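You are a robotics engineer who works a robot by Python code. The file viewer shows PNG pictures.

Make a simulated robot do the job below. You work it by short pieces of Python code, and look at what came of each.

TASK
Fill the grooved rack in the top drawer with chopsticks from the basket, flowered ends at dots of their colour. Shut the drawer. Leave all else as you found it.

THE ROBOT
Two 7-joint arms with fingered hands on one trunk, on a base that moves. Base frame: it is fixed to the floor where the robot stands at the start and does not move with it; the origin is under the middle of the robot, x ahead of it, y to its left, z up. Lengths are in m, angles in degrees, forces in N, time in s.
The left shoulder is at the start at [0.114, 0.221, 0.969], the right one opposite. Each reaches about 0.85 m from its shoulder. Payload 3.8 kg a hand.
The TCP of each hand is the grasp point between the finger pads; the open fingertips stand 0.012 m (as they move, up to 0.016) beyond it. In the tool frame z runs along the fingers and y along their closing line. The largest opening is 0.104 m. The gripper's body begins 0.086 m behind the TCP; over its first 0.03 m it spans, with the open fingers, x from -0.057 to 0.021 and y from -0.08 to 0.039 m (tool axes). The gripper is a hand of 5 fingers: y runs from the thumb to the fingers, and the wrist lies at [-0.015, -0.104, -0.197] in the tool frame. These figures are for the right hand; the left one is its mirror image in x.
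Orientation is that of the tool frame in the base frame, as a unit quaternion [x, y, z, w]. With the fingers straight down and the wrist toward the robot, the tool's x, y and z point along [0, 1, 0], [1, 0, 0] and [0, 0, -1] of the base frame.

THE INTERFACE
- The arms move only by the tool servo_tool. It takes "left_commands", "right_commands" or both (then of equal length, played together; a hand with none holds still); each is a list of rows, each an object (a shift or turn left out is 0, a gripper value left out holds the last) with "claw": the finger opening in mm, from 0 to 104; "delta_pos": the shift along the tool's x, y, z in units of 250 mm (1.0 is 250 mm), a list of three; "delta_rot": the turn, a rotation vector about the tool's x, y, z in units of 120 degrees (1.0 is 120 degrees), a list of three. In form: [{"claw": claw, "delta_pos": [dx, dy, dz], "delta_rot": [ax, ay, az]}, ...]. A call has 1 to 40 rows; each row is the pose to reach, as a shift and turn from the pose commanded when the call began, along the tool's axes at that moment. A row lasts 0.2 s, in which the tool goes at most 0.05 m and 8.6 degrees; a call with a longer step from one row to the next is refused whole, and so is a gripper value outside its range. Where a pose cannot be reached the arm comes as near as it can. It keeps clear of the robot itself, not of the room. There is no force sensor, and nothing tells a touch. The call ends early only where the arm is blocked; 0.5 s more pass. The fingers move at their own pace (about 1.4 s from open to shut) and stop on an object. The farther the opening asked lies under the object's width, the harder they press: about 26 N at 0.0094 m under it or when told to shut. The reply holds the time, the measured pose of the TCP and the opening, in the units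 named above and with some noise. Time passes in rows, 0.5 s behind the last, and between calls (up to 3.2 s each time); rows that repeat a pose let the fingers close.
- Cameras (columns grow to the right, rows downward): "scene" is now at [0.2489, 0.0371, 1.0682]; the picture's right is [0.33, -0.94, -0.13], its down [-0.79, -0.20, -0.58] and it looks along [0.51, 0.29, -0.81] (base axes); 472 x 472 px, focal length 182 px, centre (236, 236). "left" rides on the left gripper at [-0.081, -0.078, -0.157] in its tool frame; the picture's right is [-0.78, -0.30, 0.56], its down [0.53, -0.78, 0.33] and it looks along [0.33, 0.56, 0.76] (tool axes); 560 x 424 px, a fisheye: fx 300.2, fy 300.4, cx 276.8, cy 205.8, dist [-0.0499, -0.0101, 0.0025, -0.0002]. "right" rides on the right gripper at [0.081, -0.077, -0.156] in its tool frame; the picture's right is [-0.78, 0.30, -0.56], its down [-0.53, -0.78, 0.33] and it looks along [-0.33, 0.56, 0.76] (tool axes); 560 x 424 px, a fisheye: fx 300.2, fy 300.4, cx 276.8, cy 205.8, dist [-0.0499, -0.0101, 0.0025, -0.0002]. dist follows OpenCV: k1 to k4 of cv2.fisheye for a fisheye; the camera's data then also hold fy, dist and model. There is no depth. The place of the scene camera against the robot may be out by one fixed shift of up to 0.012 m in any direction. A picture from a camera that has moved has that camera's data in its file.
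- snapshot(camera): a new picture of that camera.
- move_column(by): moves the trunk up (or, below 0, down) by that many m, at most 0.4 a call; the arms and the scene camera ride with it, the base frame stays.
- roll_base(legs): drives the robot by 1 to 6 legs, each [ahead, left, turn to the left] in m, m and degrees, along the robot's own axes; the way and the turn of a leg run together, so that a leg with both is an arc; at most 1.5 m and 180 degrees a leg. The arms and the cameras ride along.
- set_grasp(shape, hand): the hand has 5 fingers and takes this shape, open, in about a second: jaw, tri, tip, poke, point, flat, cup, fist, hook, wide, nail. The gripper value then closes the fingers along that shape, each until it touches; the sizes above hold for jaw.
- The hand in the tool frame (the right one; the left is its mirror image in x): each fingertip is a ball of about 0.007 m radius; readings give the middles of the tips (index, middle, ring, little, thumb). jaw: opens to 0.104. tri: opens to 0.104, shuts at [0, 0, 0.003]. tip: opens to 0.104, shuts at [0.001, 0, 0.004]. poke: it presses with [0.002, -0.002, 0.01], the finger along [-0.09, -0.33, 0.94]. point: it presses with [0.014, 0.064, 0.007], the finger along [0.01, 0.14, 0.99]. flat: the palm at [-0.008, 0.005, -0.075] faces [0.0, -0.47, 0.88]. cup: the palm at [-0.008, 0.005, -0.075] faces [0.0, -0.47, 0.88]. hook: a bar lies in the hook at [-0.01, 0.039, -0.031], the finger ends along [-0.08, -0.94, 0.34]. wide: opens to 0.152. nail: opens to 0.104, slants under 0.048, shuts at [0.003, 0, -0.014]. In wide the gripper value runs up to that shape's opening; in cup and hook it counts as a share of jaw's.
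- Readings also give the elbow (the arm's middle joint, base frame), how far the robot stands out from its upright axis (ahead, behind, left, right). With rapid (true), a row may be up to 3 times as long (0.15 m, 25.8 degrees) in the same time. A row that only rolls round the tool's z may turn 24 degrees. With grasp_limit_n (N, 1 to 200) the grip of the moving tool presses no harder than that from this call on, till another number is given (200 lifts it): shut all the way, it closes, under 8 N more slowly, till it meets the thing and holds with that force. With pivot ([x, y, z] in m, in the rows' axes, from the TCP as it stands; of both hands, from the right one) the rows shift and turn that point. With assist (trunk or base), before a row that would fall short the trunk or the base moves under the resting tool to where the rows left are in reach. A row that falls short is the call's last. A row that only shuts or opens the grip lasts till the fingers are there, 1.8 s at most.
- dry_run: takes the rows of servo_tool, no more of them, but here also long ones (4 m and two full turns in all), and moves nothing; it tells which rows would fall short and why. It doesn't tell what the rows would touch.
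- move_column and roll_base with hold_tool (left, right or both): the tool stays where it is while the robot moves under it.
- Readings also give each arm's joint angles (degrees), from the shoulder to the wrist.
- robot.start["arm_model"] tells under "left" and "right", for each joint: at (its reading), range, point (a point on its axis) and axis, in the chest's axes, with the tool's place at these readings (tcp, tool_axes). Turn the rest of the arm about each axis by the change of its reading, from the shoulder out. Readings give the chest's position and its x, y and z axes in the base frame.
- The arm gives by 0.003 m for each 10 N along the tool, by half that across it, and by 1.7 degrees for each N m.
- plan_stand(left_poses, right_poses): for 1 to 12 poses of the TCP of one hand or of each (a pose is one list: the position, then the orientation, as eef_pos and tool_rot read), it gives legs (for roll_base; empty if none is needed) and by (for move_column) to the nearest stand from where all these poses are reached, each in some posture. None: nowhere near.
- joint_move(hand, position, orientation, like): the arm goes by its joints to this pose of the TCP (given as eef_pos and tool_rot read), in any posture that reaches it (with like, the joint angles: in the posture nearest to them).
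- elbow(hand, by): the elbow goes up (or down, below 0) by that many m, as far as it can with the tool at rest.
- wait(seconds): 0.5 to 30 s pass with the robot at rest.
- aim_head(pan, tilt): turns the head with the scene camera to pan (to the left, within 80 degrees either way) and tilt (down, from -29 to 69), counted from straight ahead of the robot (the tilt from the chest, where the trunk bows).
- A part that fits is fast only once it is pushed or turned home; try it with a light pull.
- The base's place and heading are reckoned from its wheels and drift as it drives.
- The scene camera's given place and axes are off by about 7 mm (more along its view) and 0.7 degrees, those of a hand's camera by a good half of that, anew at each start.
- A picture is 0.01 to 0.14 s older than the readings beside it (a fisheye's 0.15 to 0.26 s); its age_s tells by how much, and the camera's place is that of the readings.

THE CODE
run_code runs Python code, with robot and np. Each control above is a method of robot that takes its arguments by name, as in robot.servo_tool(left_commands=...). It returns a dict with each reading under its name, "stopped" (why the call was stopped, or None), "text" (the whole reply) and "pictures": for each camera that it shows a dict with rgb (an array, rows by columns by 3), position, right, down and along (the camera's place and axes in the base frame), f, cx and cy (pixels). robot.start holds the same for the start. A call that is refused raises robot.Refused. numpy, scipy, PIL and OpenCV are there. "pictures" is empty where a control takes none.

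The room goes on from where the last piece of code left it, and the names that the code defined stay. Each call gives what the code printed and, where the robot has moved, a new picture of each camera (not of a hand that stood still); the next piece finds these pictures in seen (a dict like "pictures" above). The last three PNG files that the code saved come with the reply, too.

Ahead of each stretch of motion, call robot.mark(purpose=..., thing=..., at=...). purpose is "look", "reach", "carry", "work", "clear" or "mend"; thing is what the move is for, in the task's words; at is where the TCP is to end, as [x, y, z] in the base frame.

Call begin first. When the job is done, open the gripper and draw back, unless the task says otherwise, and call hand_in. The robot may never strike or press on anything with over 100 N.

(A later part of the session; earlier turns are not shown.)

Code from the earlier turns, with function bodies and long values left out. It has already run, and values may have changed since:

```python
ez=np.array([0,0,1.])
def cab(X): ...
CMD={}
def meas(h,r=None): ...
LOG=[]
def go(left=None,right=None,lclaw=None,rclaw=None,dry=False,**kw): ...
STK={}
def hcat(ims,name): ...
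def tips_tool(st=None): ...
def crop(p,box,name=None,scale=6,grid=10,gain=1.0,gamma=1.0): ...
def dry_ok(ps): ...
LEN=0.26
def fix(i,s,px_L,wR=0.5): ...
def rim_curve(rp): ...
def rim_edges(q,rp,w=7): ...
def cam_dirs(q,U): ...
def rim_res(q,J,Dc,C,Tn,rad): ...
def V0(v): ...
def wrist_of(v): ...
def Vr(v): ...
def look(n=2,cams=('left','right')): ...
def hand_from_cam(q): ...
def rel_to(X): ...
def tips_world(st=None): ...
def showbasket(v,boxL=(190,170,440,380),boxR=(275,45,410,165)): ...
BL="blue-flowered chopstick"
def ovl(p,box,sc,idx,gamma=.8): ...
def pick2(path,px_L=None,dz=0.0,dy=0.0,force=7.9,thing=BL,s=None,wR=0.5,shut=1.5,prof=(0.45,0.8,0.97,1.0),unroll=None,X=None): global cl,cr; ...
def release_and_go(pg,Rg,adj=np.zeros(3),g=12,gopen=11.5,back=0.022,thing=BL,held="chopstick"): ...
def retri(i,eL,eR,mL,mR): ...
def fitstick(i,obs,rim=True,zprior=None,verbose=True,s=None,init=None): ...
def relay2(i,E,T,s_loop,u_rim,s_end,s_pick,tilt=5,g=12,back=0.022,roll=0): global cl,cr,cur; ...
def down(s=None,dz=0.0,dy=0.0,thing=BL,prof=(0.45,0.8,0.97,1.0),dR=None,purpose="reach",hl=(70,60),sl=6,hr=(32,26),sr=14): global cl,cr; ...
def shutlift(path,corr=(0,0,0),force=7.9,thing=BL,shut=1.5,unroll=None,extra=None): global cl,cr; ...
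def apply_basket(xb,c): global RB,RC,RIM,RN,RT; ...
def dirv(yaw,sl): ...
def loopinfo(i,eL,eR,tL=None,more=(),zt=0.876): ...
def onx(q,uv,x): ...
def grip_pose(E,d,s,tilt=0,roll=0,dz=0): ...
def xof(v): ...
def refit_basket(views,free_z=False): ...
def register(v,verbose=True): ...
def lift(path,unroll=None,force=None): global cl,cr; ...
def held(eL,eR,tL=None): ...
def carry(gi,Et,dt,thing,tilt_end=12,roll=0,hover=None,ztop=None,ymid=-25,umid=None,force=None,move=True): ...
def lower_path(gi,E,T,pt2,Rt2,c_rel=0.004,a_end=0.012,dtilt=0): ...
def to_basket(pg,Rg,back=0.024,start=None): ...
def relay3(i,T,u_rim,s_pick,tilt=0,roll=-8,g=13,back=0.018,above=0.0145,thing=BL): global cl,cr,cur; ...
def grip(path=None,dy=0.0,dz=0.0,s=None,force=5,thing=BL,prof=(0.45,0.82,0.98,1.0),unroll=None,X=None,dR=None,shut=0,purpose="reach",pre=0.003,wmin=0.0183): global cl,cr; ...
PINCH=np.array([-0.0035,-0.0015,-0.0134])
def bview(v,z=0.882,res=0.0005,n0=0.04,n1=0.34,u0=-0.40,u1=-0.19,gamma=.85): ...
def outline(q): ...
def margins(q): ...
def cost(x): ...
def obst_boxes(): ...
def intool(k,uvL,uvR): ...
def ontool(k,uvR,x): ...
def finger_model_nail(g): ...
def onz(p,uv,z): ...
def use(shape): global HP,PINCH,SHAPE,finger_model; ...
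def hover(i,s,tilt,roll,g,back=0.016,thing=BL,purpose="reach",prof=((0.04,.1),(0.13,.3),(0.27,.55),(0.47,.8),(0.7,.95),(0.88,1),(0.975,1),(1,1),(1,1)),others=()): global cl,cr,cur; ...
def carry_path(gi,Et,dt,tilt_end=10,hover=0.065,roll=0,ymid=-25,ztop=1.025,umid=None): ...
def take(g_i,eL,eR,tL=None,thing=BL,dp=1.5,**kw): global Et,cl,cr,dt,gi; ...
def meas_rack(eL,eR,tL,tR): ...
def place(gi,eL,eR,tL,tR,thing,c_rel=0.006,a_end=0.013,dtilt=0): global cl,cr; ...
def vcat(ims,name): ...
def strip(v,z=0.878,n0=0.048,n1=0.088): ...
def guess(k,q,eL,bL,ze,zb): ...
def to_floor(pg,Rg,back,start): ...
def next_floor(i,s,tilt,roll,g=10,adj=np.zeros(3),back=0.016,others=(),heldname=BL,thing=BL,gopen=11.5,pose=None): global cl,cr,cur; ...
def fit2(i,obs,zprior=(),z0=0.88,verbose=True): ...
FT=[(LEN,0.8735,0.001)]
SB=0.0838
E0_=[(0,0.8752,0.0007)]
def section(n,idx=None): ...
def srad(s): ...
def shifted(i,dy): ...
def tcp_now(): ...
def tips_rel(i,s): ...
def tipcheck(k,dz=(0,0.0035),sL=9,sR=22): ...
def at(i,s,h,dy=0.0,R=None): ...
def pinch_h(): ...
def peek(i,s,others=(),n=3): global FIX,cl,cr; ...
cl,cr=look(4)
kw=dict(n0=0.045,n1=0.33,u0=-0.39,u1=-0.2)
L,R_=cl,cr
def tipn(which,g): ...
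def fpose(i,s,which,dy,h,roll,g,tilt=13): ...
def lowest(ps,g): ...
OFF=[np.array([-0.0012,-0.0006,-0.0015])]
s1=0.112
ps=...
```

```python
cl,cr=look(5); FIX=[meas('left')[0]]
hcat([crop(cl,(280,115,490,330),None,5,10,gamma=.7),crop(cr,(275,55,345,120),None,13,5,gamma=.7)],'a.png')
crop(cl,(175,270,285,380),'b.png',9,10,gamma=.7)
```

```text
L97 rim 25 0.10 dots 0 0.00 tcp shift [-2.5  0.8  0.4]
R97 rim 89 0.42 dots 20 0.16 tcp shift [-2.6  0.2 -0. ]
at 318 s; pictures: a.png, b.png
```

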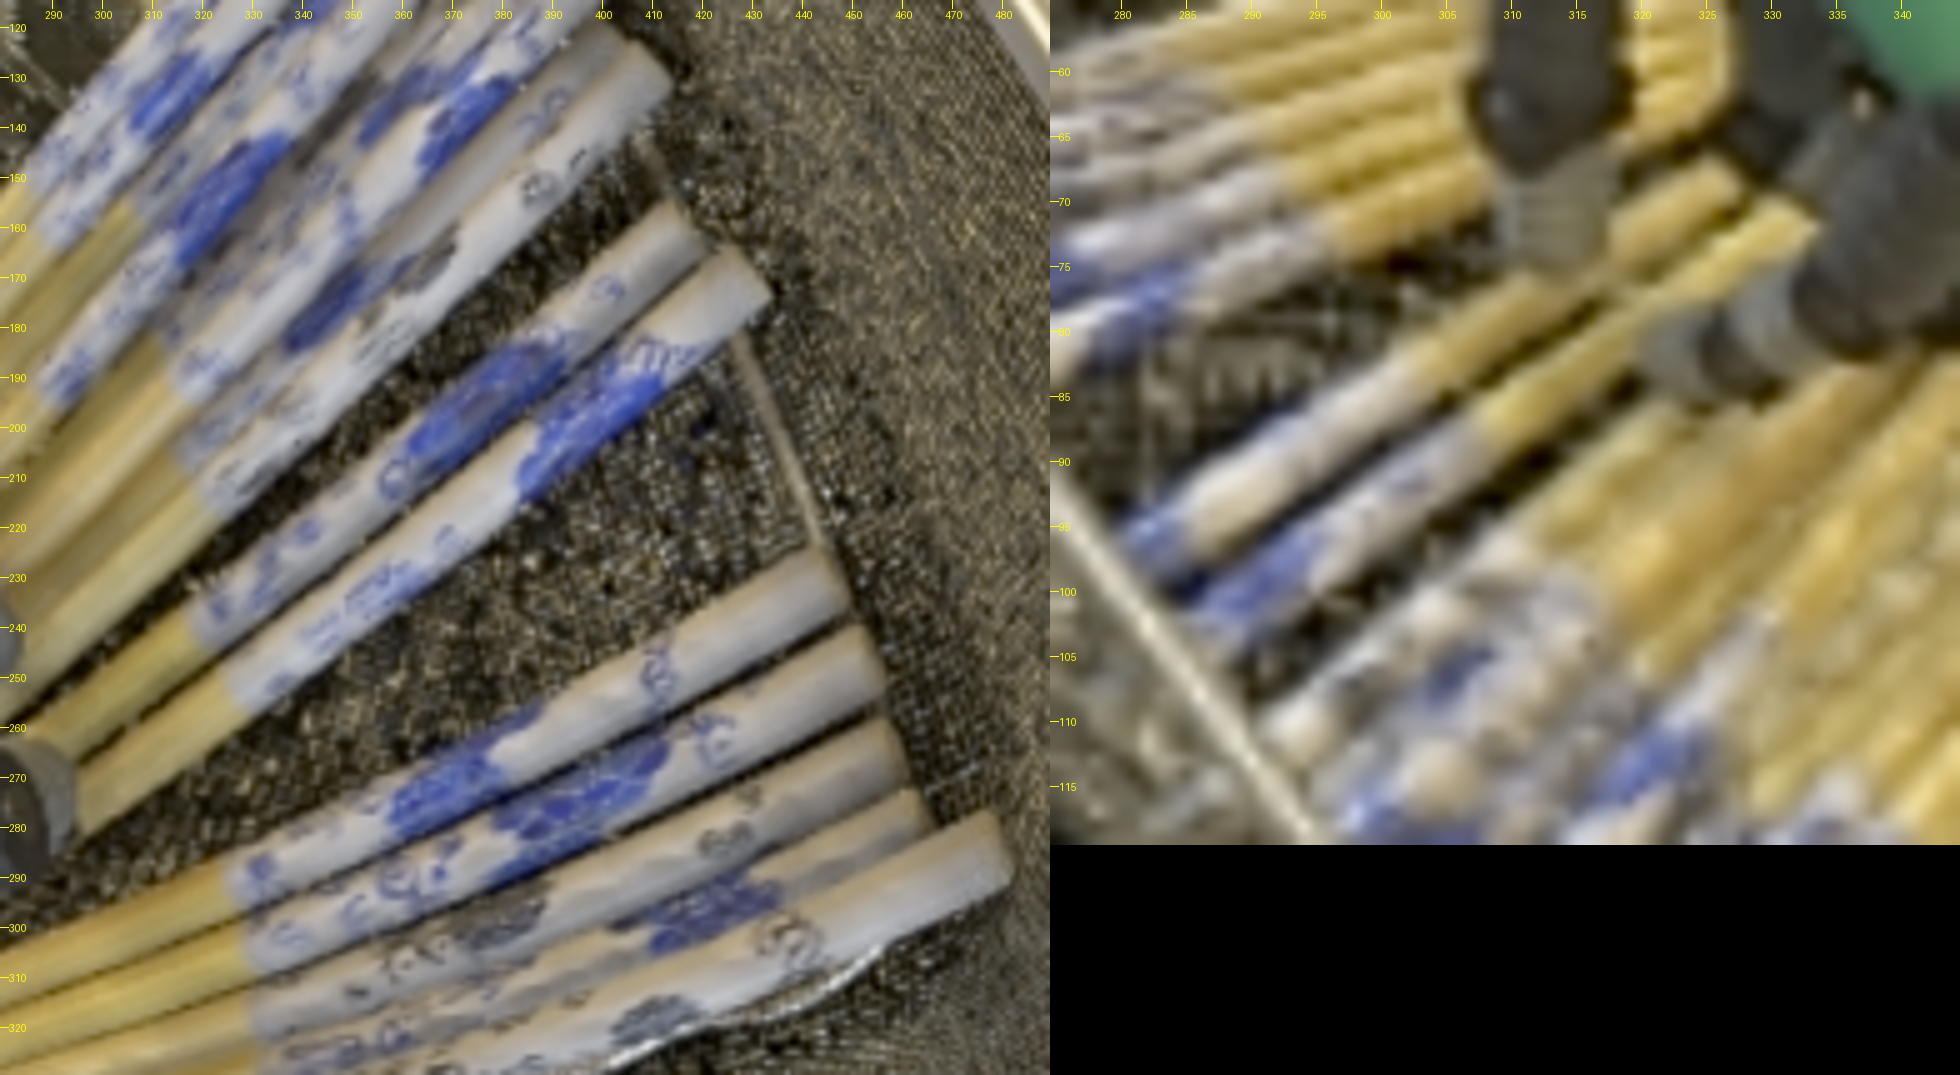

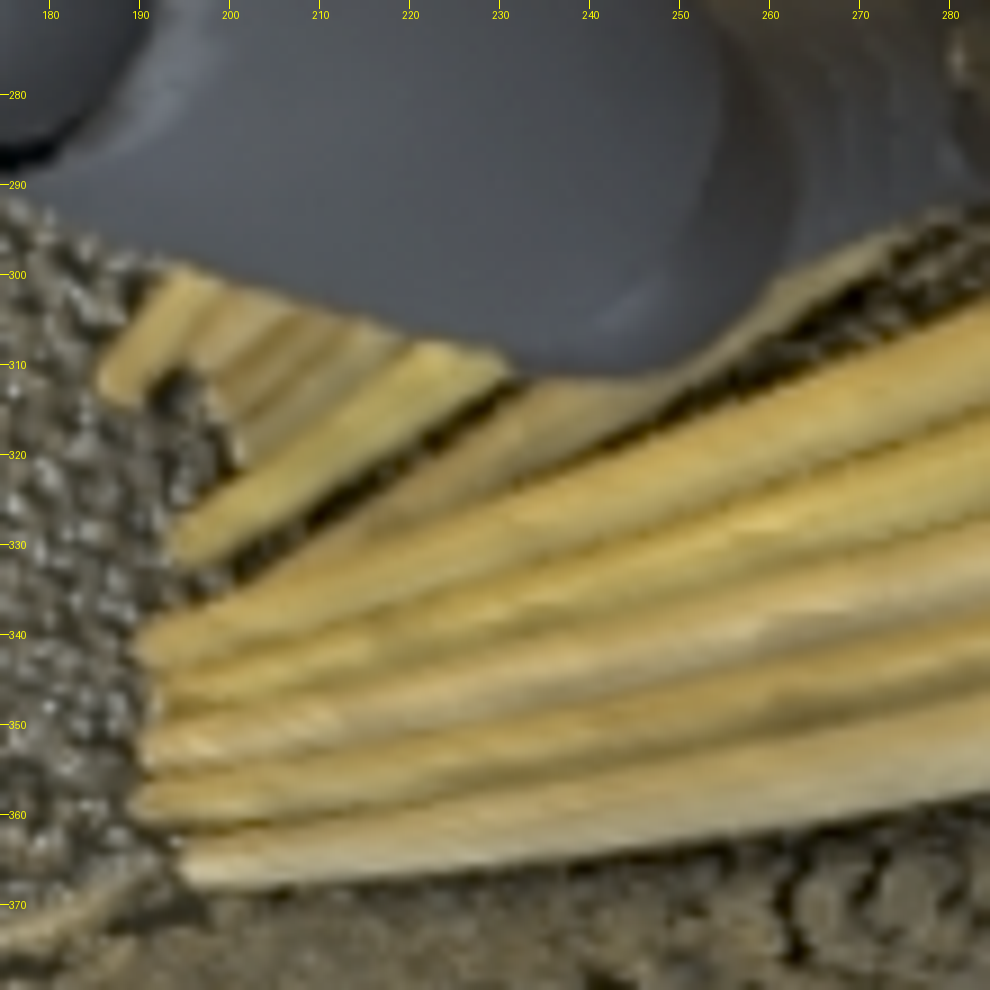

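```python
L,R_=cl,cr
fit2(29,[(L,429,168,0),(L,327,252.5,SB),(R_,303.3,82.3,SB),(L,300,274,None),(R_,323,69.3,None),(L,228,319,None),(R_,288,92,None)],[(LEN,0.8745,0.002)])
fit2(30,[(L,416.5,158.5,0),(L,319,239.7,SB),(R_,307.7,86.8,SB),(R_,328,73.7,None),(L,194.5,329.5,LEN),(R_,291,98.5,None)],E0_)
fit2(23,[(L,410,127,0),(L,320.7,213.7,SB),(R_,311.5,94.5,SB),(L,285,246.5,None),(R_,293,110,None)],FT)
fit2(31,[(L,446,228.5,0),(L,325.5,292,SB),(R_,296.7,72.7,SB),(L,190.5,341,LEN),(L,280,309,None)],E0_)
section(0.165,[31,29,30,23]); section(0.172,[31,29,30,23]); print(tips_rel(29,0.108),meas('left')[0]-CMD['left'][0])
for r in LOG[-6:]: print(r['clock'],r['left_eef_pos'])
```

```text
29 E [ 0.0602 -0.2917  0.8792] band [ 0.1419 -0.2728  0.8784] tip [ 0.3135 -0.2331  0.8765] yaw 13.0 chi 2.8
30 E [ 0.0654 -0.3025  0.8762] band [ 0.147  -0.2836  0.8767] tip [ 0.3186 -0.2437  0.8776] yaw 13.1 chi 2.1
23 E [ 0.06   -0.3218  0.8811] band [ 0.1408 -0.3     0.8786] tip [ 0.3109 -0.2541  0.8734] yaw 15.1 chi 1.5
31 E [ 0.0644 -0.2581  0.8748] band [ 0.1478 -0.2493  0.8766] tip [ 0.3229 -0.2308  0.8804] yaw 6.0 chi 1.7
n 0.165 31:-247.5/6.0  29:-267.5/7.1  30:-279.4/5.8  23:-293.5/6.9
n 0.172 31:-246.7/6.1  29:-265.8/7.0  30:-277.8/5.8  23:-291.6/6.6
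[(22.5, 22.8), (-1.5, 23.2)] [0.002  0.0002 0.0025]
300.5 [0.7402, 0.0978, 0.8911]
302.7 [0.7228, 0.1052, 0.9813]
304.9 [0.7144, 0.1487, 0.896]
306.0 [0.7145, 0.15, 0.8921]
314.9 [0.7251, 0.1415, 0.8895]
318.4 [0.7283, 0.1359, 0.8982]
at 318 s; pictures: none, as the robot has not moved
```

```python
OFF=[CMD['left'][0]-meas('left')[0]]; s1=0.104; cur=dict(i=29,s=s1,tilt=13,roll=4,g=5)
ps=[fpose(29,s1,'pinch',dy,h,4,5) for dy,h in[(2,22),(-3,20.5),(-4.2,18),(-4.2,15),(-4,12.5),(-3,10),(-1.8,8),(-1,6.3),(-1,5.5),(-1,5.5),(-1,5.5)]]
lowest(ps[3:8],5)
robot.mark(purpose="reach",thing=BL,at=list(ps[-1][0])); go(left=ps,lclaw=5); print(tips_tool()); peek(29,s1,(30,31))
```

```text
[[158.8, -254.5, 15.9], [162.6, -273.8, 16.1]] 0.3
   [[158.9, -254.7, 13.4], [162.7, -274.0, 13.6]] 0.3
   [[159.1, -255.7, 10.9], [162.9, -275.0, 11.1]] 0.3
   [[159.4, -256.9, 8.9], [163.2, -276.1, 9.1]] 0.3
   [[159.6, -257.6, 7.2], [163.4, -276.9, 7.4]] 0.3
t 321.1 stopped None
  left [0.7178, 0.1452, 0.8829] [0.97, 0.213, 0.12, 0.008] gap 0.0081 q [43.0, 21.2, -15.8, 56.3, 56.4, -62.9, -67.5] elb [0.3141, 0.274, 1.0755]
  right [0.4719, -0.1041, 1.0202] [0.402, 0.91, -0.034, -0.091] gap 0.1038 q [83.4, 44.2, -86.6, 109.2, -97.6, 59.4, -162.6] elb [0.2392, -0.448, 1.231]
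  err left [1.8856 1.8351 4.4738] 0.28
[[-0.0008  0.0075  0.0022]
 [ 0.0008 -0.0089  0.0029]]
L98 rim 33 0.11 dots 0 0.00 tcp shift [-2.1  2.7 -0.9]
R98 rim 88 0.39 dots 20 0.11 tcp shift [-3.2  0.6  0.1]
rel [-0.0004  0.0022  0.0006] pinch h 7.6 [(5.9, 10.0), (-10.4, 8.7)]
at 321 s; pictures: scene, left, a.png
```

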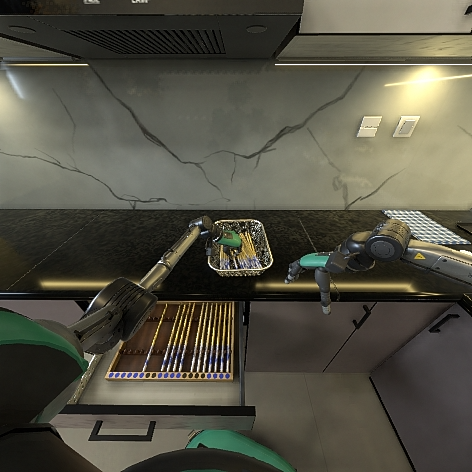

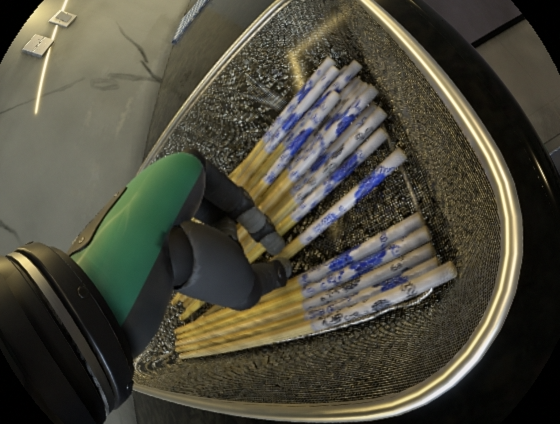

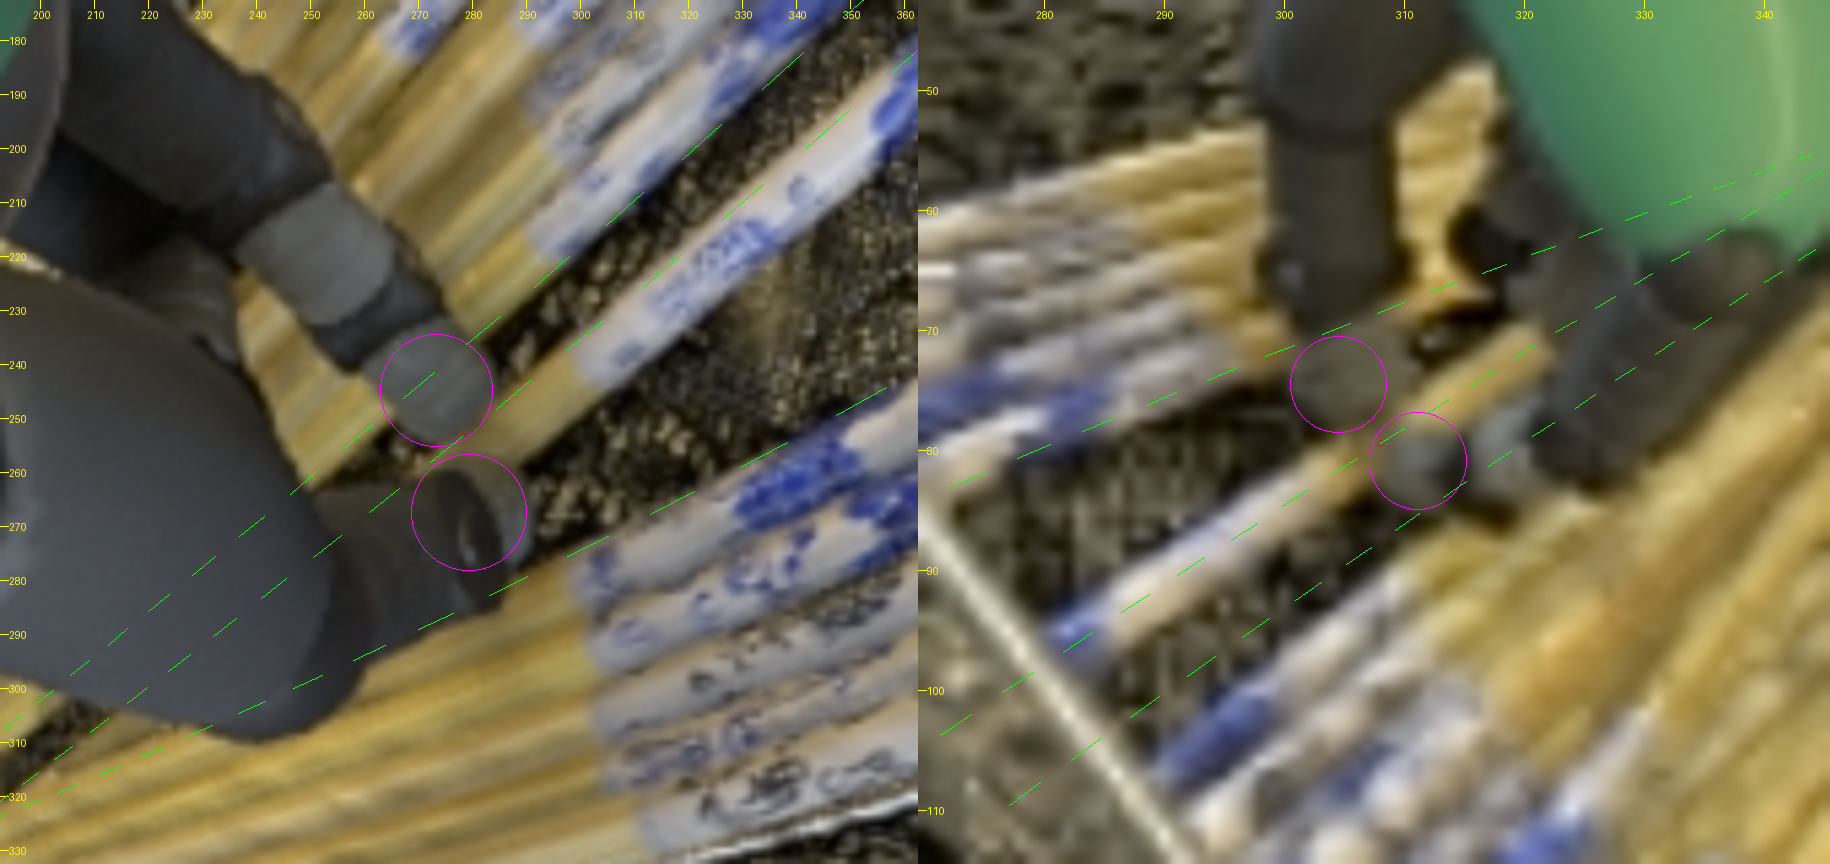

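```python
def pinch(force=3,rise=0.001,shut=1.5):
    p0,R0=CMD['left']; p1=p0+ez*rise
    go(left=[(p1,R0)]*3,lclaw=[None,shut,shut],grasp_limit_n=force); t=tips_tool(); print(t,np.linalg.norm(t[0]-t[1]))
robot.mark(purpose="reach",thing=BL,at=list(meas('left')[0])); pinch(3)
robot.mark(purpose="carry",thing=BL,at=list(meas('left')[0]+ez*0.09))
lift([(0,-1,4,1),(-1,-3,10,4),(-2,-4,18,12),(-3,-3,32,28),(-5,0,50,48),(-8,2,69,69),(-12,4,83,83),(-15,5,90,90),(-15,5,91,91)],unroll=0)
```

```text
t 322.4 stopped None
  left [0.7178, 0.1449, 0.8829] [0.97, 0.214, 0.119, 0.007] gap 0.0092 q [43.1, 21.2, -15.8, 56.3, 56.3, -63.0, -67.4] elb [0.3141, 0.274, 1.0755]
  right [0.4719, -0.1041, 1.0202] [0.402, 0.91, -0.034, -0.091] gap 0.1038 q [83.4, 44.2, -86.6, 109.2, -97.6, 59.4, -162.6] elb [0.2392, -0.448, 1.231]
  err left [1.8856 1.5351 3.4738] 0.12
[[-0.0006  0.0093  0.0031]
 [ 0.0008 -0.0089  0.0029]] 0.018254862365956092
t 325.0 stopped None
  left [0.7024, 0.1441, 0.9701] [0.97, 0.215, 0.118, 0.007] gap 0.0001 q [42.8, 25.8, -14.7, 72.3, 55.8, -73.4, -56.1] elb [0.3123, 0.2967, 1.0815]
  right [0.4725, -0.1028, 1.019] [0.402, 0.91, -0.034, -0.091] gap 0.1038 q [83.4, 44.2, -86.6, 109.2, -97.6, 59.4, -162.6] elb [0.2392, -0.448, 1.231]
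  err left [ 2.1974 -1.037  -0.3262] 0.1
[[-0.0012  0.0052  0.0046]
 [-0.0002 -0.0055  0.0037]]
L99 rim 97 0.14 dots 0 0.00 tcp shift [-2.7  1.4 -0.5]
R99 rim 86 0.32 dots 20 0.12 tcp shift [-2.6  0.8  0.1]
at 325 s; pictures: scene, left, a.png
```

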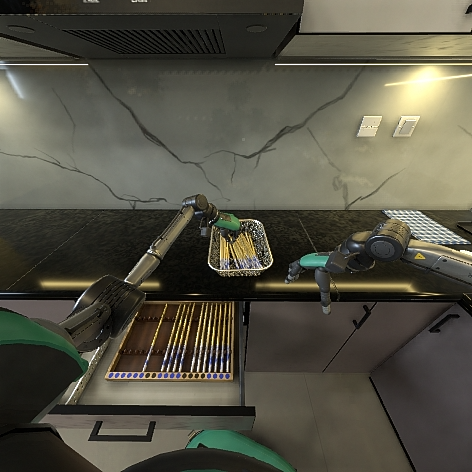

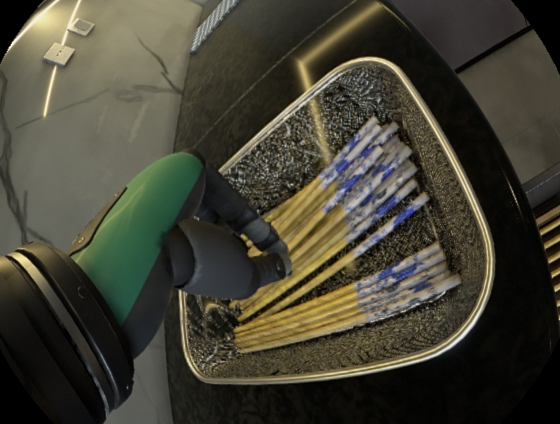

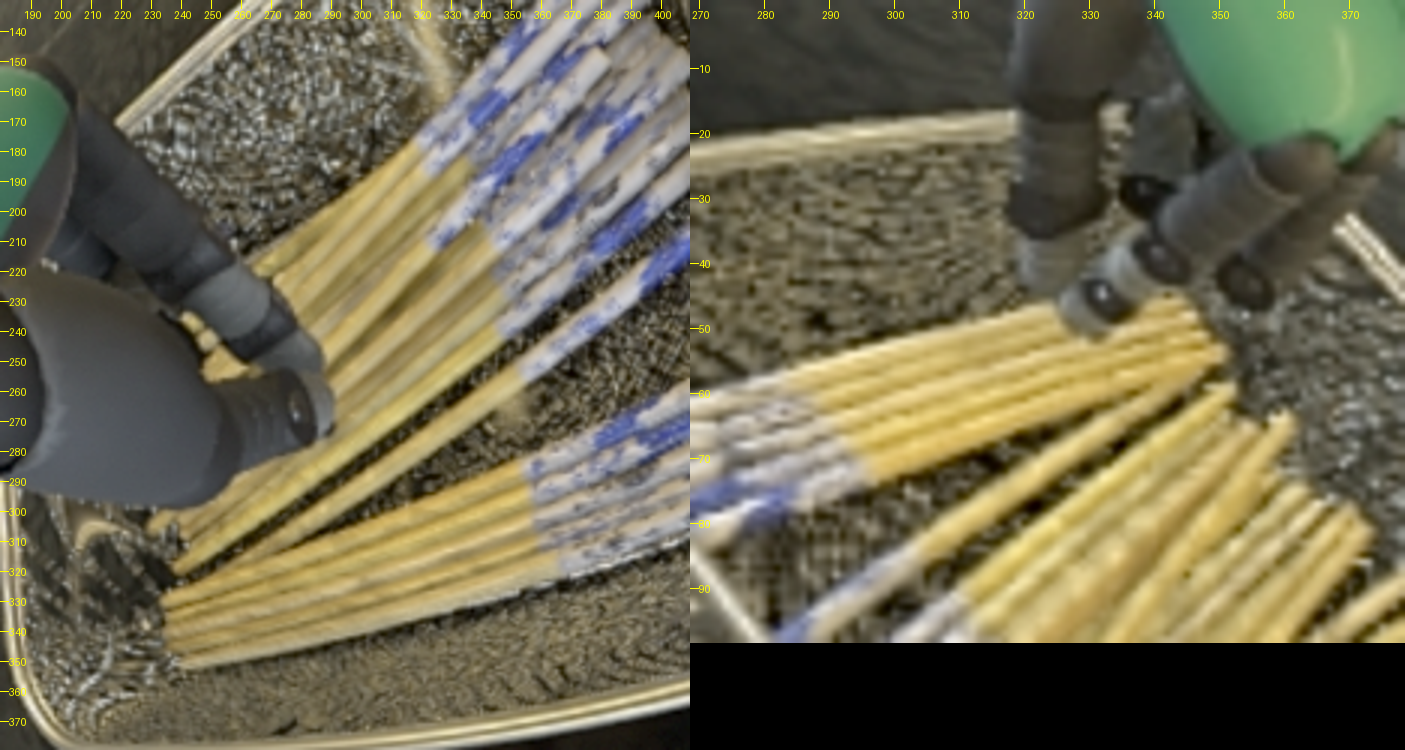

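```python
kw=dict(n0=0.045,n1=0.33,u0=-0.39,u1=-0.2)
cl,cr=look(5); FIX=[meas('left')[0]]
hcat([bview(v,0.878,0.0003,**kw) for v in('L98','L100','R100')],'a.png')
hcat([tipcheck(98,sL=12,sR=30),crop(Vr('R98'),(280,55,335,110),None,18,5,gamma=.6)],'b.png')
for r in LOG[-4:]: print(r['text'][:1400]); print('--')
```

```text
L100 rim 97 0.15 dots 0 0.00 tcp shift [-2.7  1.4 -0.5]
R100 rim 86 0.31 dots 20 0.12 tcp shift [-2.6  0.8  0.1]
clock: 318.4
left_eef_pos: [0.7283, 0.1359, 0.8982]
left_tool_rot: [0.969, 0.214, 0.119, 0.012]
left_finger_gap: 0.007
left_shape: tip
left_fingertips: [[-0.0012, 0.0113, 0.005], [0.009, -0.0041, -0.0479], [0.0255, -0.0066, -0.0557], [0.036, -0.0079, -0.062], [0.0005, -0.0126, 0.0031]]
left_joint angles: [46.0, 20.1, -16.2, 53.9, 56.2, -63.5, -67.3]
left_elbow: [0.3251, 0.2671, 1.0859]
right_eef_pos: [0.472, -0.1021, 1.0184]
right_tool_rot: [0.402, 0.91, -0.034, -0.091]
right_finger_gap: 0.1038
right_shape: jaw
right_fingertips: [[0.0054, 0.0581, 0.0024], [-0.0107, 0.0586, 0.0034], [-0.0274, 0.0583, 0.0007], [-0.0431, 0.057, -0.0193], [-0.0005, -0.059, 0.0019]]
right_joint angles: [83.4, 44.1, -86.6, 109.1, -97.6, 59.4, -162.7]
right_elbow: [0.2395, -0.4477, 1.2294]
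left joints allow a turn about the tool's z of: [20.0, -150.0]
trunk travel left (down, up): [-0.337, 0.119]
robot x, y, heading: [0.047, -0.014, -8.0]
stands out: [0.698, 0.368, 0.38, 0.468]
chest position: [0.0318, -0.0098, 1.2668]
chest axes: [[0.9898, -0.1373, -0.0391], [0.1374, 0.9905, -0.0002], [0.0388, -0.0052, 0.9992]]
head pan, tilt: [20.5, 34.1]
--
clock: 321.1
left_eef_pos: [0.7178, 0.1452, 0.8829]
left_tool_rot: [0.97, 0.213, 0.12, 0.008]
left_finger_gap: 0.0081
left_shape: tip
left_fingertips: [[-0.0008, 0.0075, 0.0022], [0.009, -0.0027, -0.0536], [0.0246, -0.0071, -0.0619], [0.0364, -0.0074, -0.0672], [0.0008, -0.0089, 0.0029]]
left_joint angles: [43.0, 21.2, -15.8, 56.3, 56.4, -62.9, -67.5]
left_elbow: [0.3141, 0.274, 1.0755]
right_eef_pos: [0.4719, -0.1041, 1.0202]
right_tool_rot: [0.402, 0.91, -0.034, -0.091]
right_finger_gap: 0.1038
right_shape: jaw
right_fingertips: [[0.0054, 0.0581, 0.0024], [-0.0107, 0.0586, 0.0034], [-0.0274, 0.0583, 0.0007], [-0.0431, 0.057, -0.0193], [-0.0005, -0.059, 0.0019]]
right_joint angles: [83.4, 44.2, -86.6, 109.2, -97.6, 59.4, -162.6]
right_elbow: [0.2392, -0.448, 1.231]
left joints allow a turn about the tool's z of: [30.0, -150.0]
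trunk travel left (down, up): [-0.337, 0.119]
robot x, y, heading: [0.047, -0.014, -8.0]
stands out: [0.683, 0.368, 0.385, 0.468]
chest position: [0.0302, -0.0084, 1.2673]
chest axes: [[0.9898, -0.1373, -0.0385], [0.1374, 0.9905, 0.0001], [0.0381, -0.0054, 0.9993]]
head pan, tilt: [20.5, 34.1]
--
clock: 322.4
left_eef_pos: [0.7178, 0.1449, 0.8829]
left_tool_rot: [0.97, 0.214, 0.119, 0.007]
left_finger_gap: 0.0092
left_shape: tip
left_fingertips: [[-0.0006, 0.0093, 0.0031], [0.0084, -0.0033, -0.0555], [0.0255, -0.0056, -0.0625], [0.0363, -0.0074, -0.0676], [0.0008, -0.0089, 0.0029]]
left_joint angles: [43.1, 21.2, -15.8, 56.3, 56.3, -63.0, -67.4]
left_elbow: [0.3141, 0.274, 1.0755]
right_eef_pos: [0.4719, -0.1041, 1.0202]
right_tool_rot: [0.402, 0.91, -0.034, -0.091]
right_finger_gap: 0.1038
right_shape: jaw
right_fingertips: [[0.0054, 0.0581, 0.0024], [-0.0107, 0.0586, 0.0034], [-0.0274, 0.0583, 0.0007], [-0.0431, 0.057, -0.0193], [-0.0005, -0.059, 0.0019]]
right_joint angles: [83.4, 44.2, -86.6, 109.2, -97.6, 59.4, -162.6]
right_elbow: [0.2392, -0.448, 1.231]
left joints allow a turn about the tool's z of: [30.0, -160.0]
trunk travel left (down, up): [-0.337, 0.119]
robot x, y, heading: [0.047, -0.014, -8.0]
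stands out: [0.684, 0.368, 0.384, 0.468]
chest position: [0.0302, -0.0083, 1.2673]
chest axes: [[0.9898, -0.1373, -0.0385], [0.1374, 0.9905, 0.0], [0.0382, -0.0053, 0.9993]]
head pan, tilt: [20.5, 34.1]
--
clock: 325.0
left_eef_pos: [0.7024, 0.1441, 0.9701]
left_tool_rot: [0.97, 0.215, 0.118, 0.007]
left_finger_gap: 0.0001
left_shape: tip
left_fingertips: [[-0.0012, 0.0052, 0.0046], [0.0083, -0.0045, -0.0502], [0.0244, -0.0076, -0.0573], [0.0371, -0.0075, -0.0641], [-0.0002, -0.0055, 0.0037]]
left_joint angles: [42.8, 25.8, -14.7, 72.3, 55.8, -73.4, -56.1]
left_elbow: [0.3123, 0.2967, 1.0815]
right_eef_pos: [0.4725, -0.1028, 1.019]
right_tool_rot: [0.402, 0.91, -0.034, -0.091]
right_finger_gap: 0.1038
right_shape: jaw
right_fingertips: [[0.0054, 0.0581, 0.0024], [-0.0107, 0.0586, 0.0034], [-0.0274, 0.0583, 0.0007], [-0.0431, 0.057, -0.0193], [-0.0005, -0.059, 0.0019]]
right_joint angles: [83.4, 44.2, -86.6, 109.2, -97.6, 59.4, -162.6]
right_elbow: [0.2392, -0.448, 1.231]
left joints allow a turn about the tool's z of: [50.0, -180.0]
trunk travel left (down, up): [-0.337, 0.119]
robot x, y, heading: [0.0471, -0.014, -8.0]
stands out: [0.67, 0.368, 0.407, 0.468]
chest position: [0.0311, -0.0093, 1.2668]
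chest axes: [[0.9897, -0.1373, -0.0393], [0.1374, 0.9905, 0.0], [0.0389, -0.0054, 0.9992]]
head pan, tilt: [20.5, 34.1]
--
at 325 s; pictures: a.png, b.png
```

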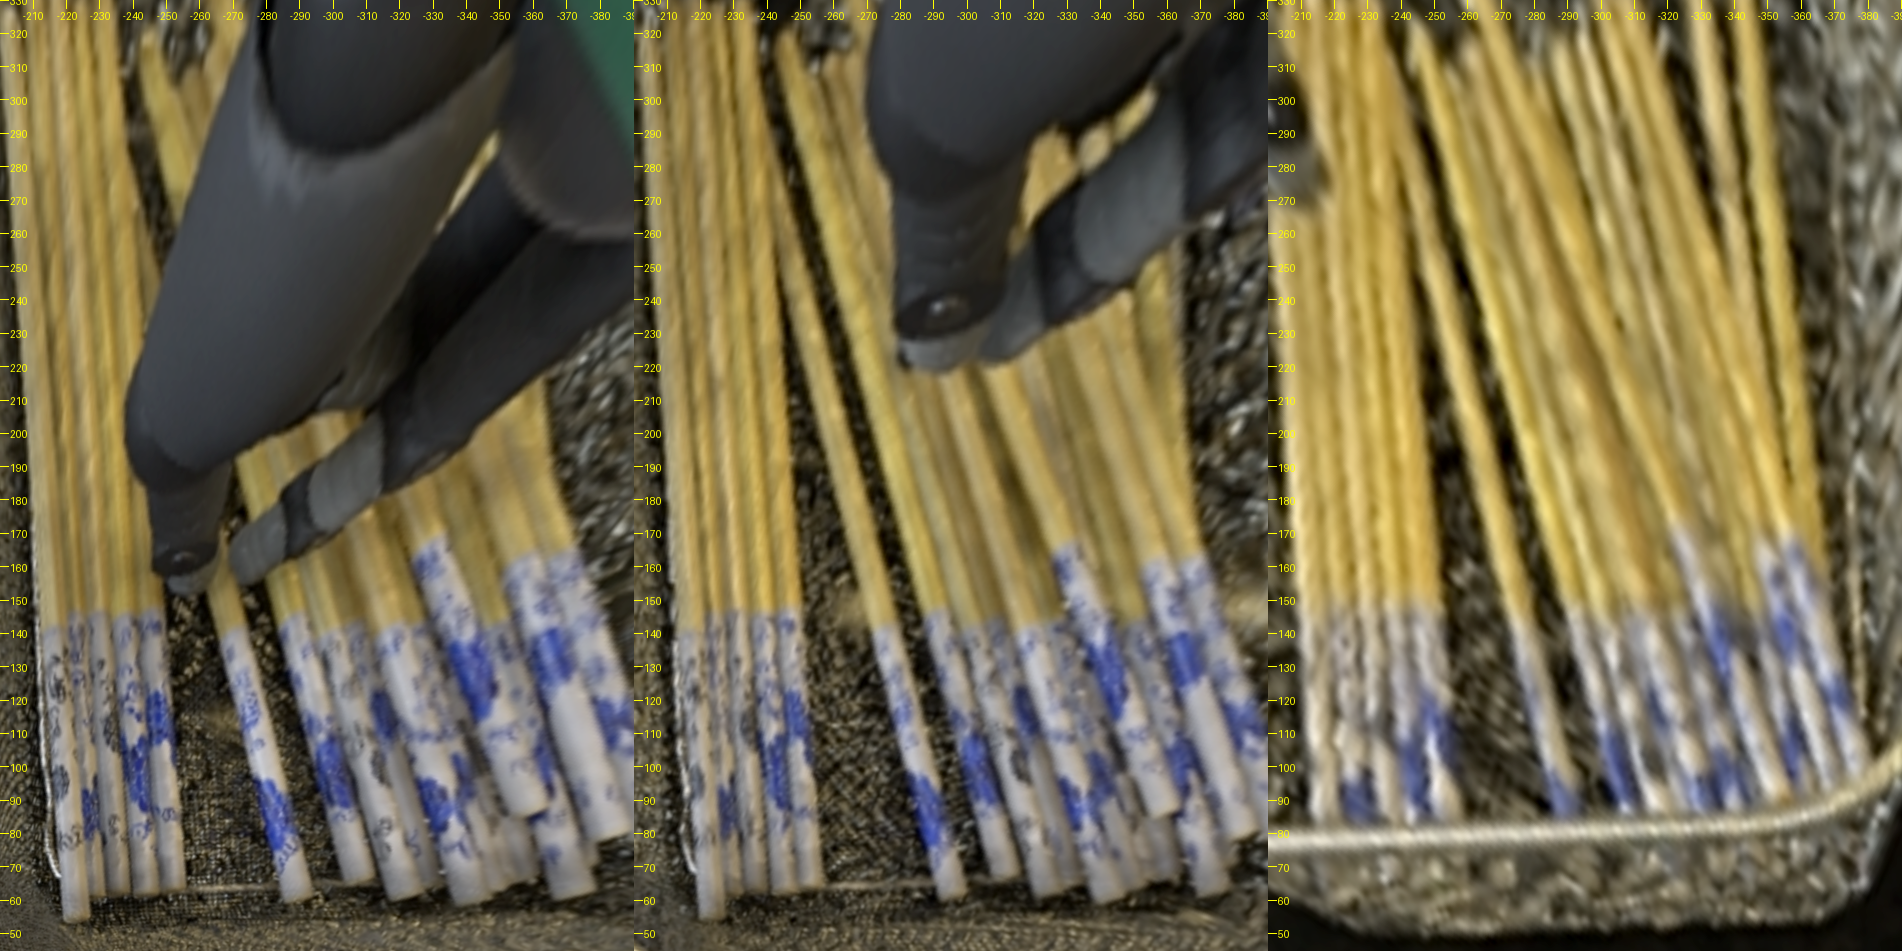

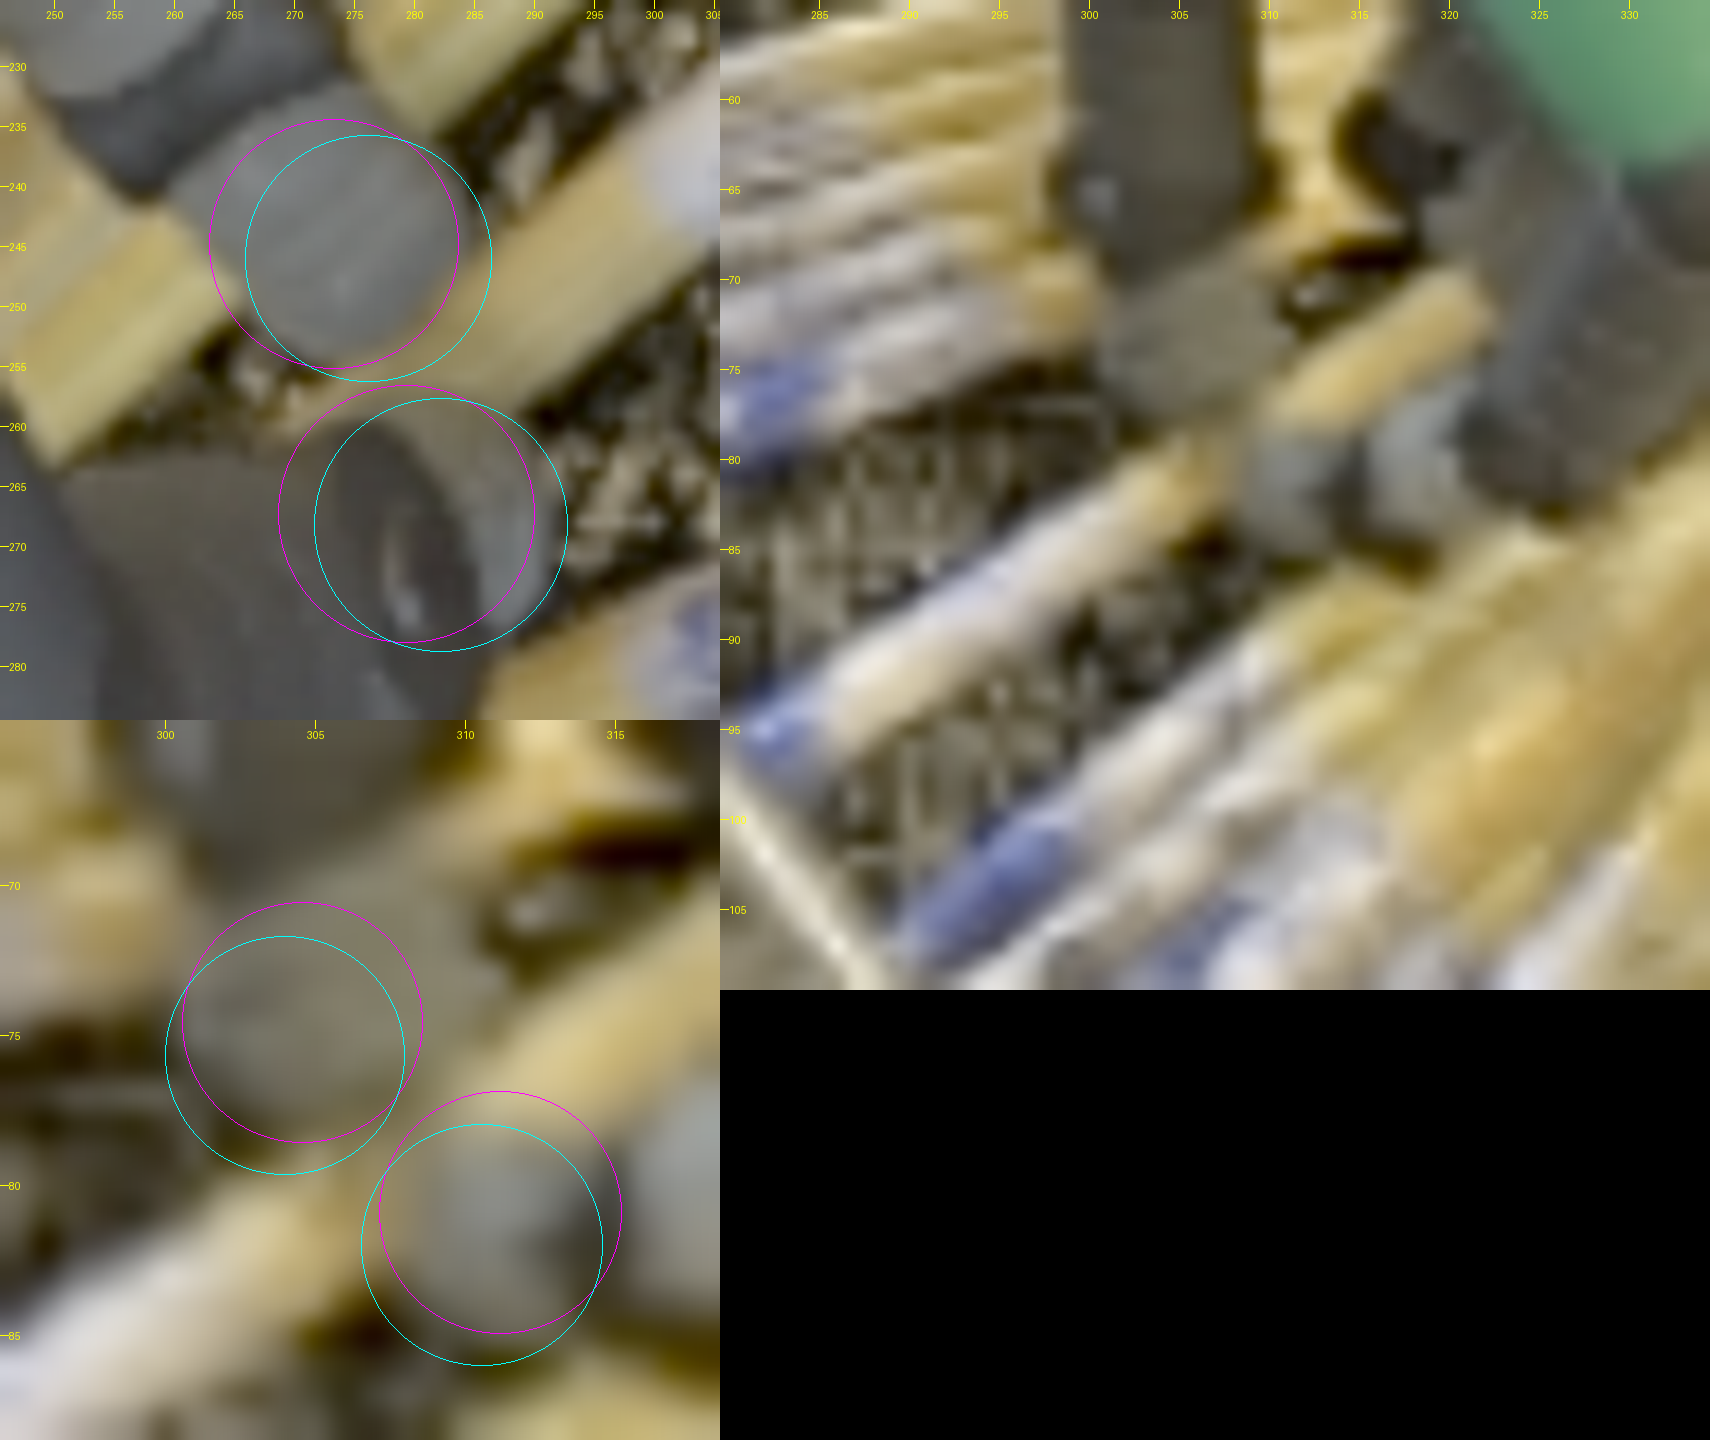

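```python
hcat([crop(cl,(330,160,470,310),None,7,10,gamma=.7),crop(cr,(275,45,365,115),None,11,5,gamma=.7)],'a.png')
crop(cl,(222,270,312,360),'b.png',9,10,gamma=.7)
```

```text
at 325 s; pictures: a.png, b.png
```

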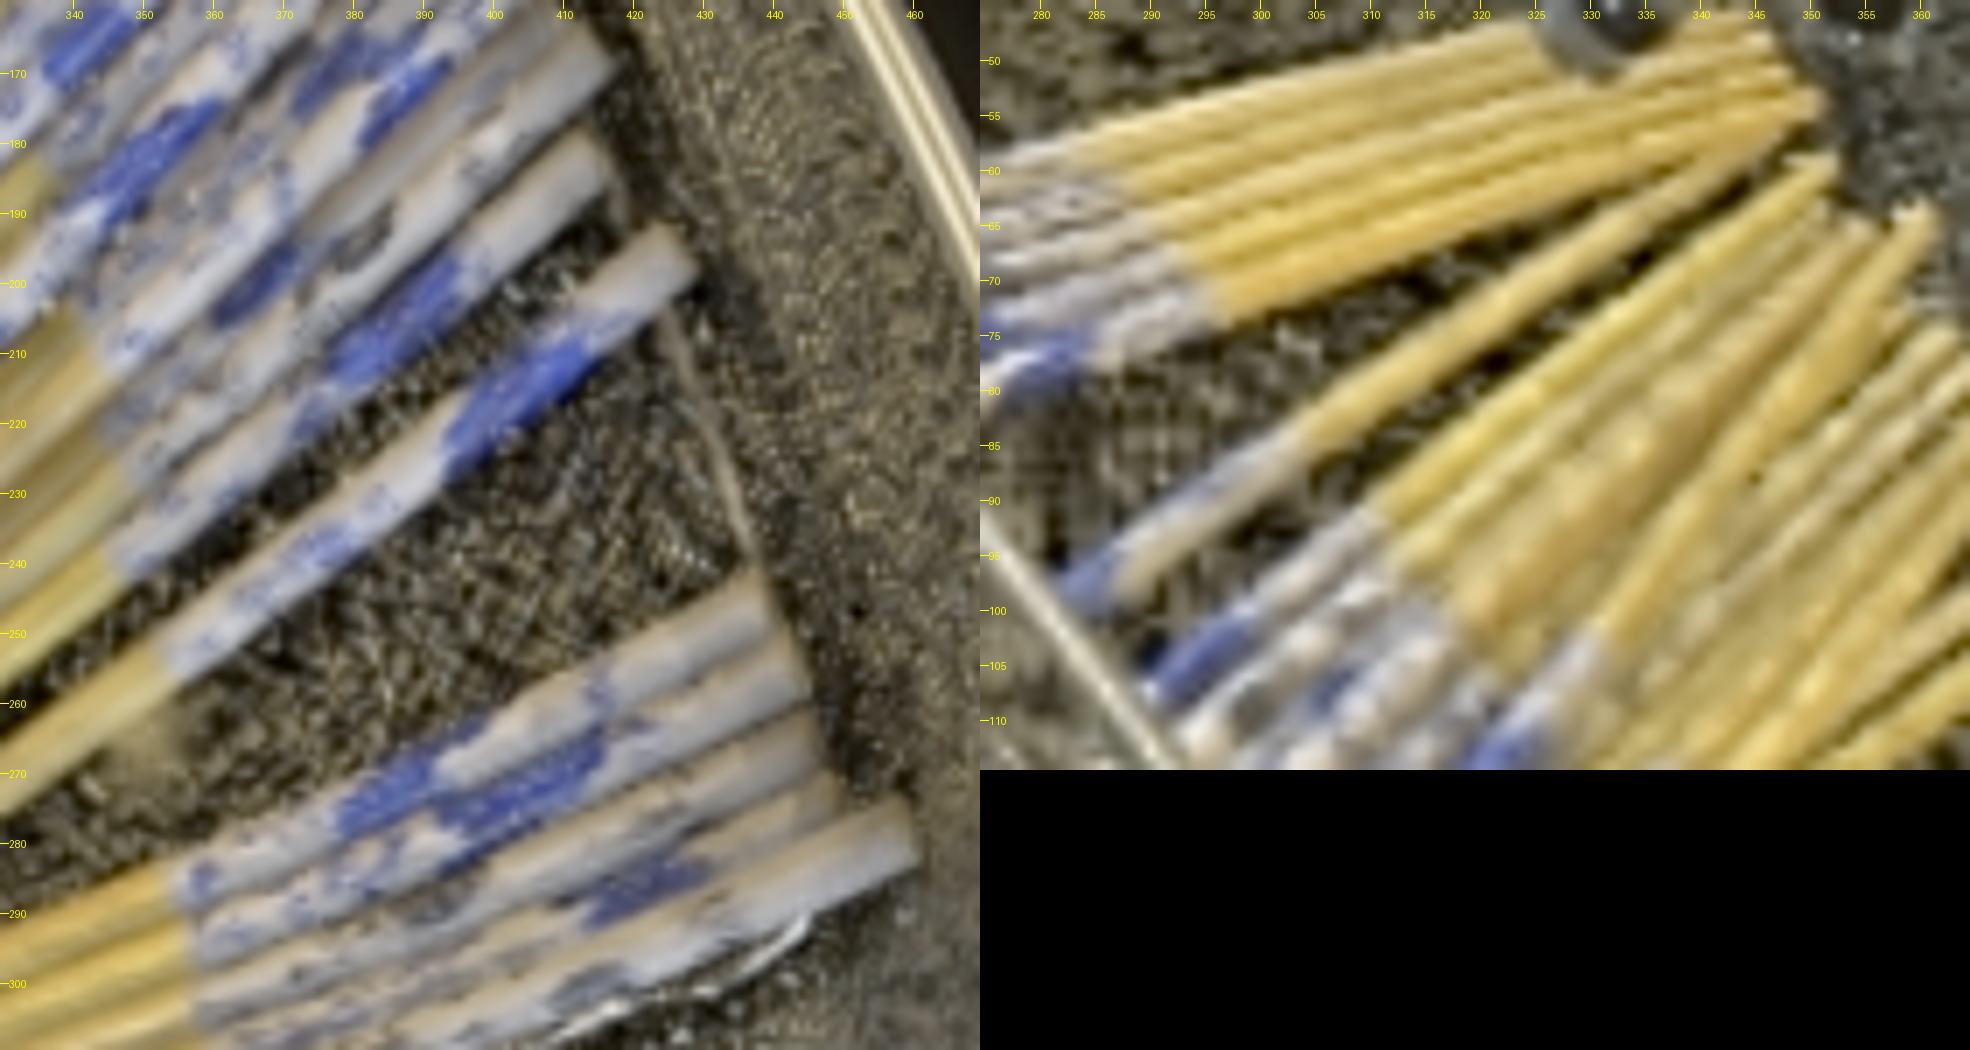

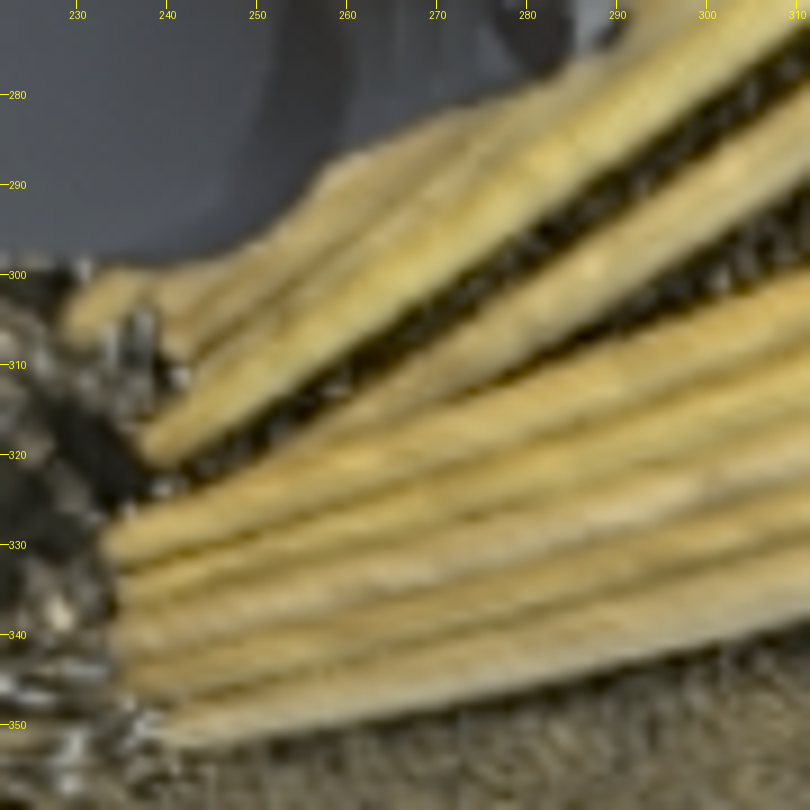

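```python
L,R_=cl,cr
fit2(29,[(L,427.3,195,0),(L,353.3,254,SB),(R_,304.5,84.5,SB),(L,290,297.5,None),(R_,330,66.7,None),(R_,288,96,None)],[(LEN,0.8745,0.002)])
fit2(30,[(L,415.5,181.5,0),(L,346.5,239.5,SB),(R_,310.7,91,SB),(R_,351.7,59.3,LEN),(L,237.7,319,LEN),(R_,293,104.5,None)],E0_)
fit2(31,[(L,439,245,0),(L,354.5,286,SB),(R_,296.3,72.5,SB),(L,233,330,LEN),(R_,351,53.7,LEN)],E0_)
section(0.162,[31,29,30])
keep=STK[29]; STK[29]=shifted(29,-0.002)
hover(29,0.102,13,4,5.2,back=0.015,others=(30,31),purpose="mend",prof=((0.05,.15),(0.17,.4),(0.36,.7),(0.58,.9),(0.78,1),(0.92,1),(0.985,1),(1,1),(1,1)))
STK[29]=keep; FIX=[meas('left')[0]]; print(pinch_h(),tips_rel(29,0.102))
```

```text
29 E [ 0.0614 -0.2963  0.8765] band [ 0.1427 -0.2761  0.8763] tip [ 0.3137 -0.2337  0.876 ] yaw 13.9 chi 2.0
30 E [ 0.0661 -0.3125  0.8753] band [ 0.1471 -0.2911  0.8761] tip [ 0.3174 -0.2461  0.8778] yaw 14.8 chi 1.6
31 E [ 0.0644 -0.2544  0.8741] band [ 0.1479 -0.2474  0.8766] tip [ 0.3234 -0.2326  0.8818] yaw 4.8 chi 2.8
n 0.162 31:-246.2/6.0  29:-271.4/5.3  30:-287.2/5.3
room (np.float64(-0.003735999223732675), np.int64(30))
t 327.3 stopped None
  left [0.7142, 0.1392, 0.8972] [0.967, 0.225, 0.115, 0.006] gap 0.0001 q [42.0, 21.8, -16.1, 60.7, 55.0, -64.1, -62.7] elb [0.3063, 0.2782, 1.0746]
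  right [0.4725, -0.1028, 1.019] [0.402, 0.91, -0.034, -0.091] gap 0.1038 q [83.4, 44.2, -86.6, 109.2, -97.6, 59.4, -162.6] elb [0.2392, -0.448, 1.231]
  err left [2.6886 0.05   2.5178] 0.25
[[-0.0006  0.0058  0.0049]
 [-0.0003 -0.0099  0.003 ]]
L101 rim 38 0.10 dots 0 0.00 tcp shift [-1.7  0.2 -1.3]
R101 rim 89 0.45 dots 20 0.13 tcp shift [-2.6  0.8  0. ]
[-0.0002 -0.0008  0.0154]
20.388810780303412 [(4.5, 20.1), (-11.3, 21.0)]
at 331 s; pictures: scene, left, a.png
```

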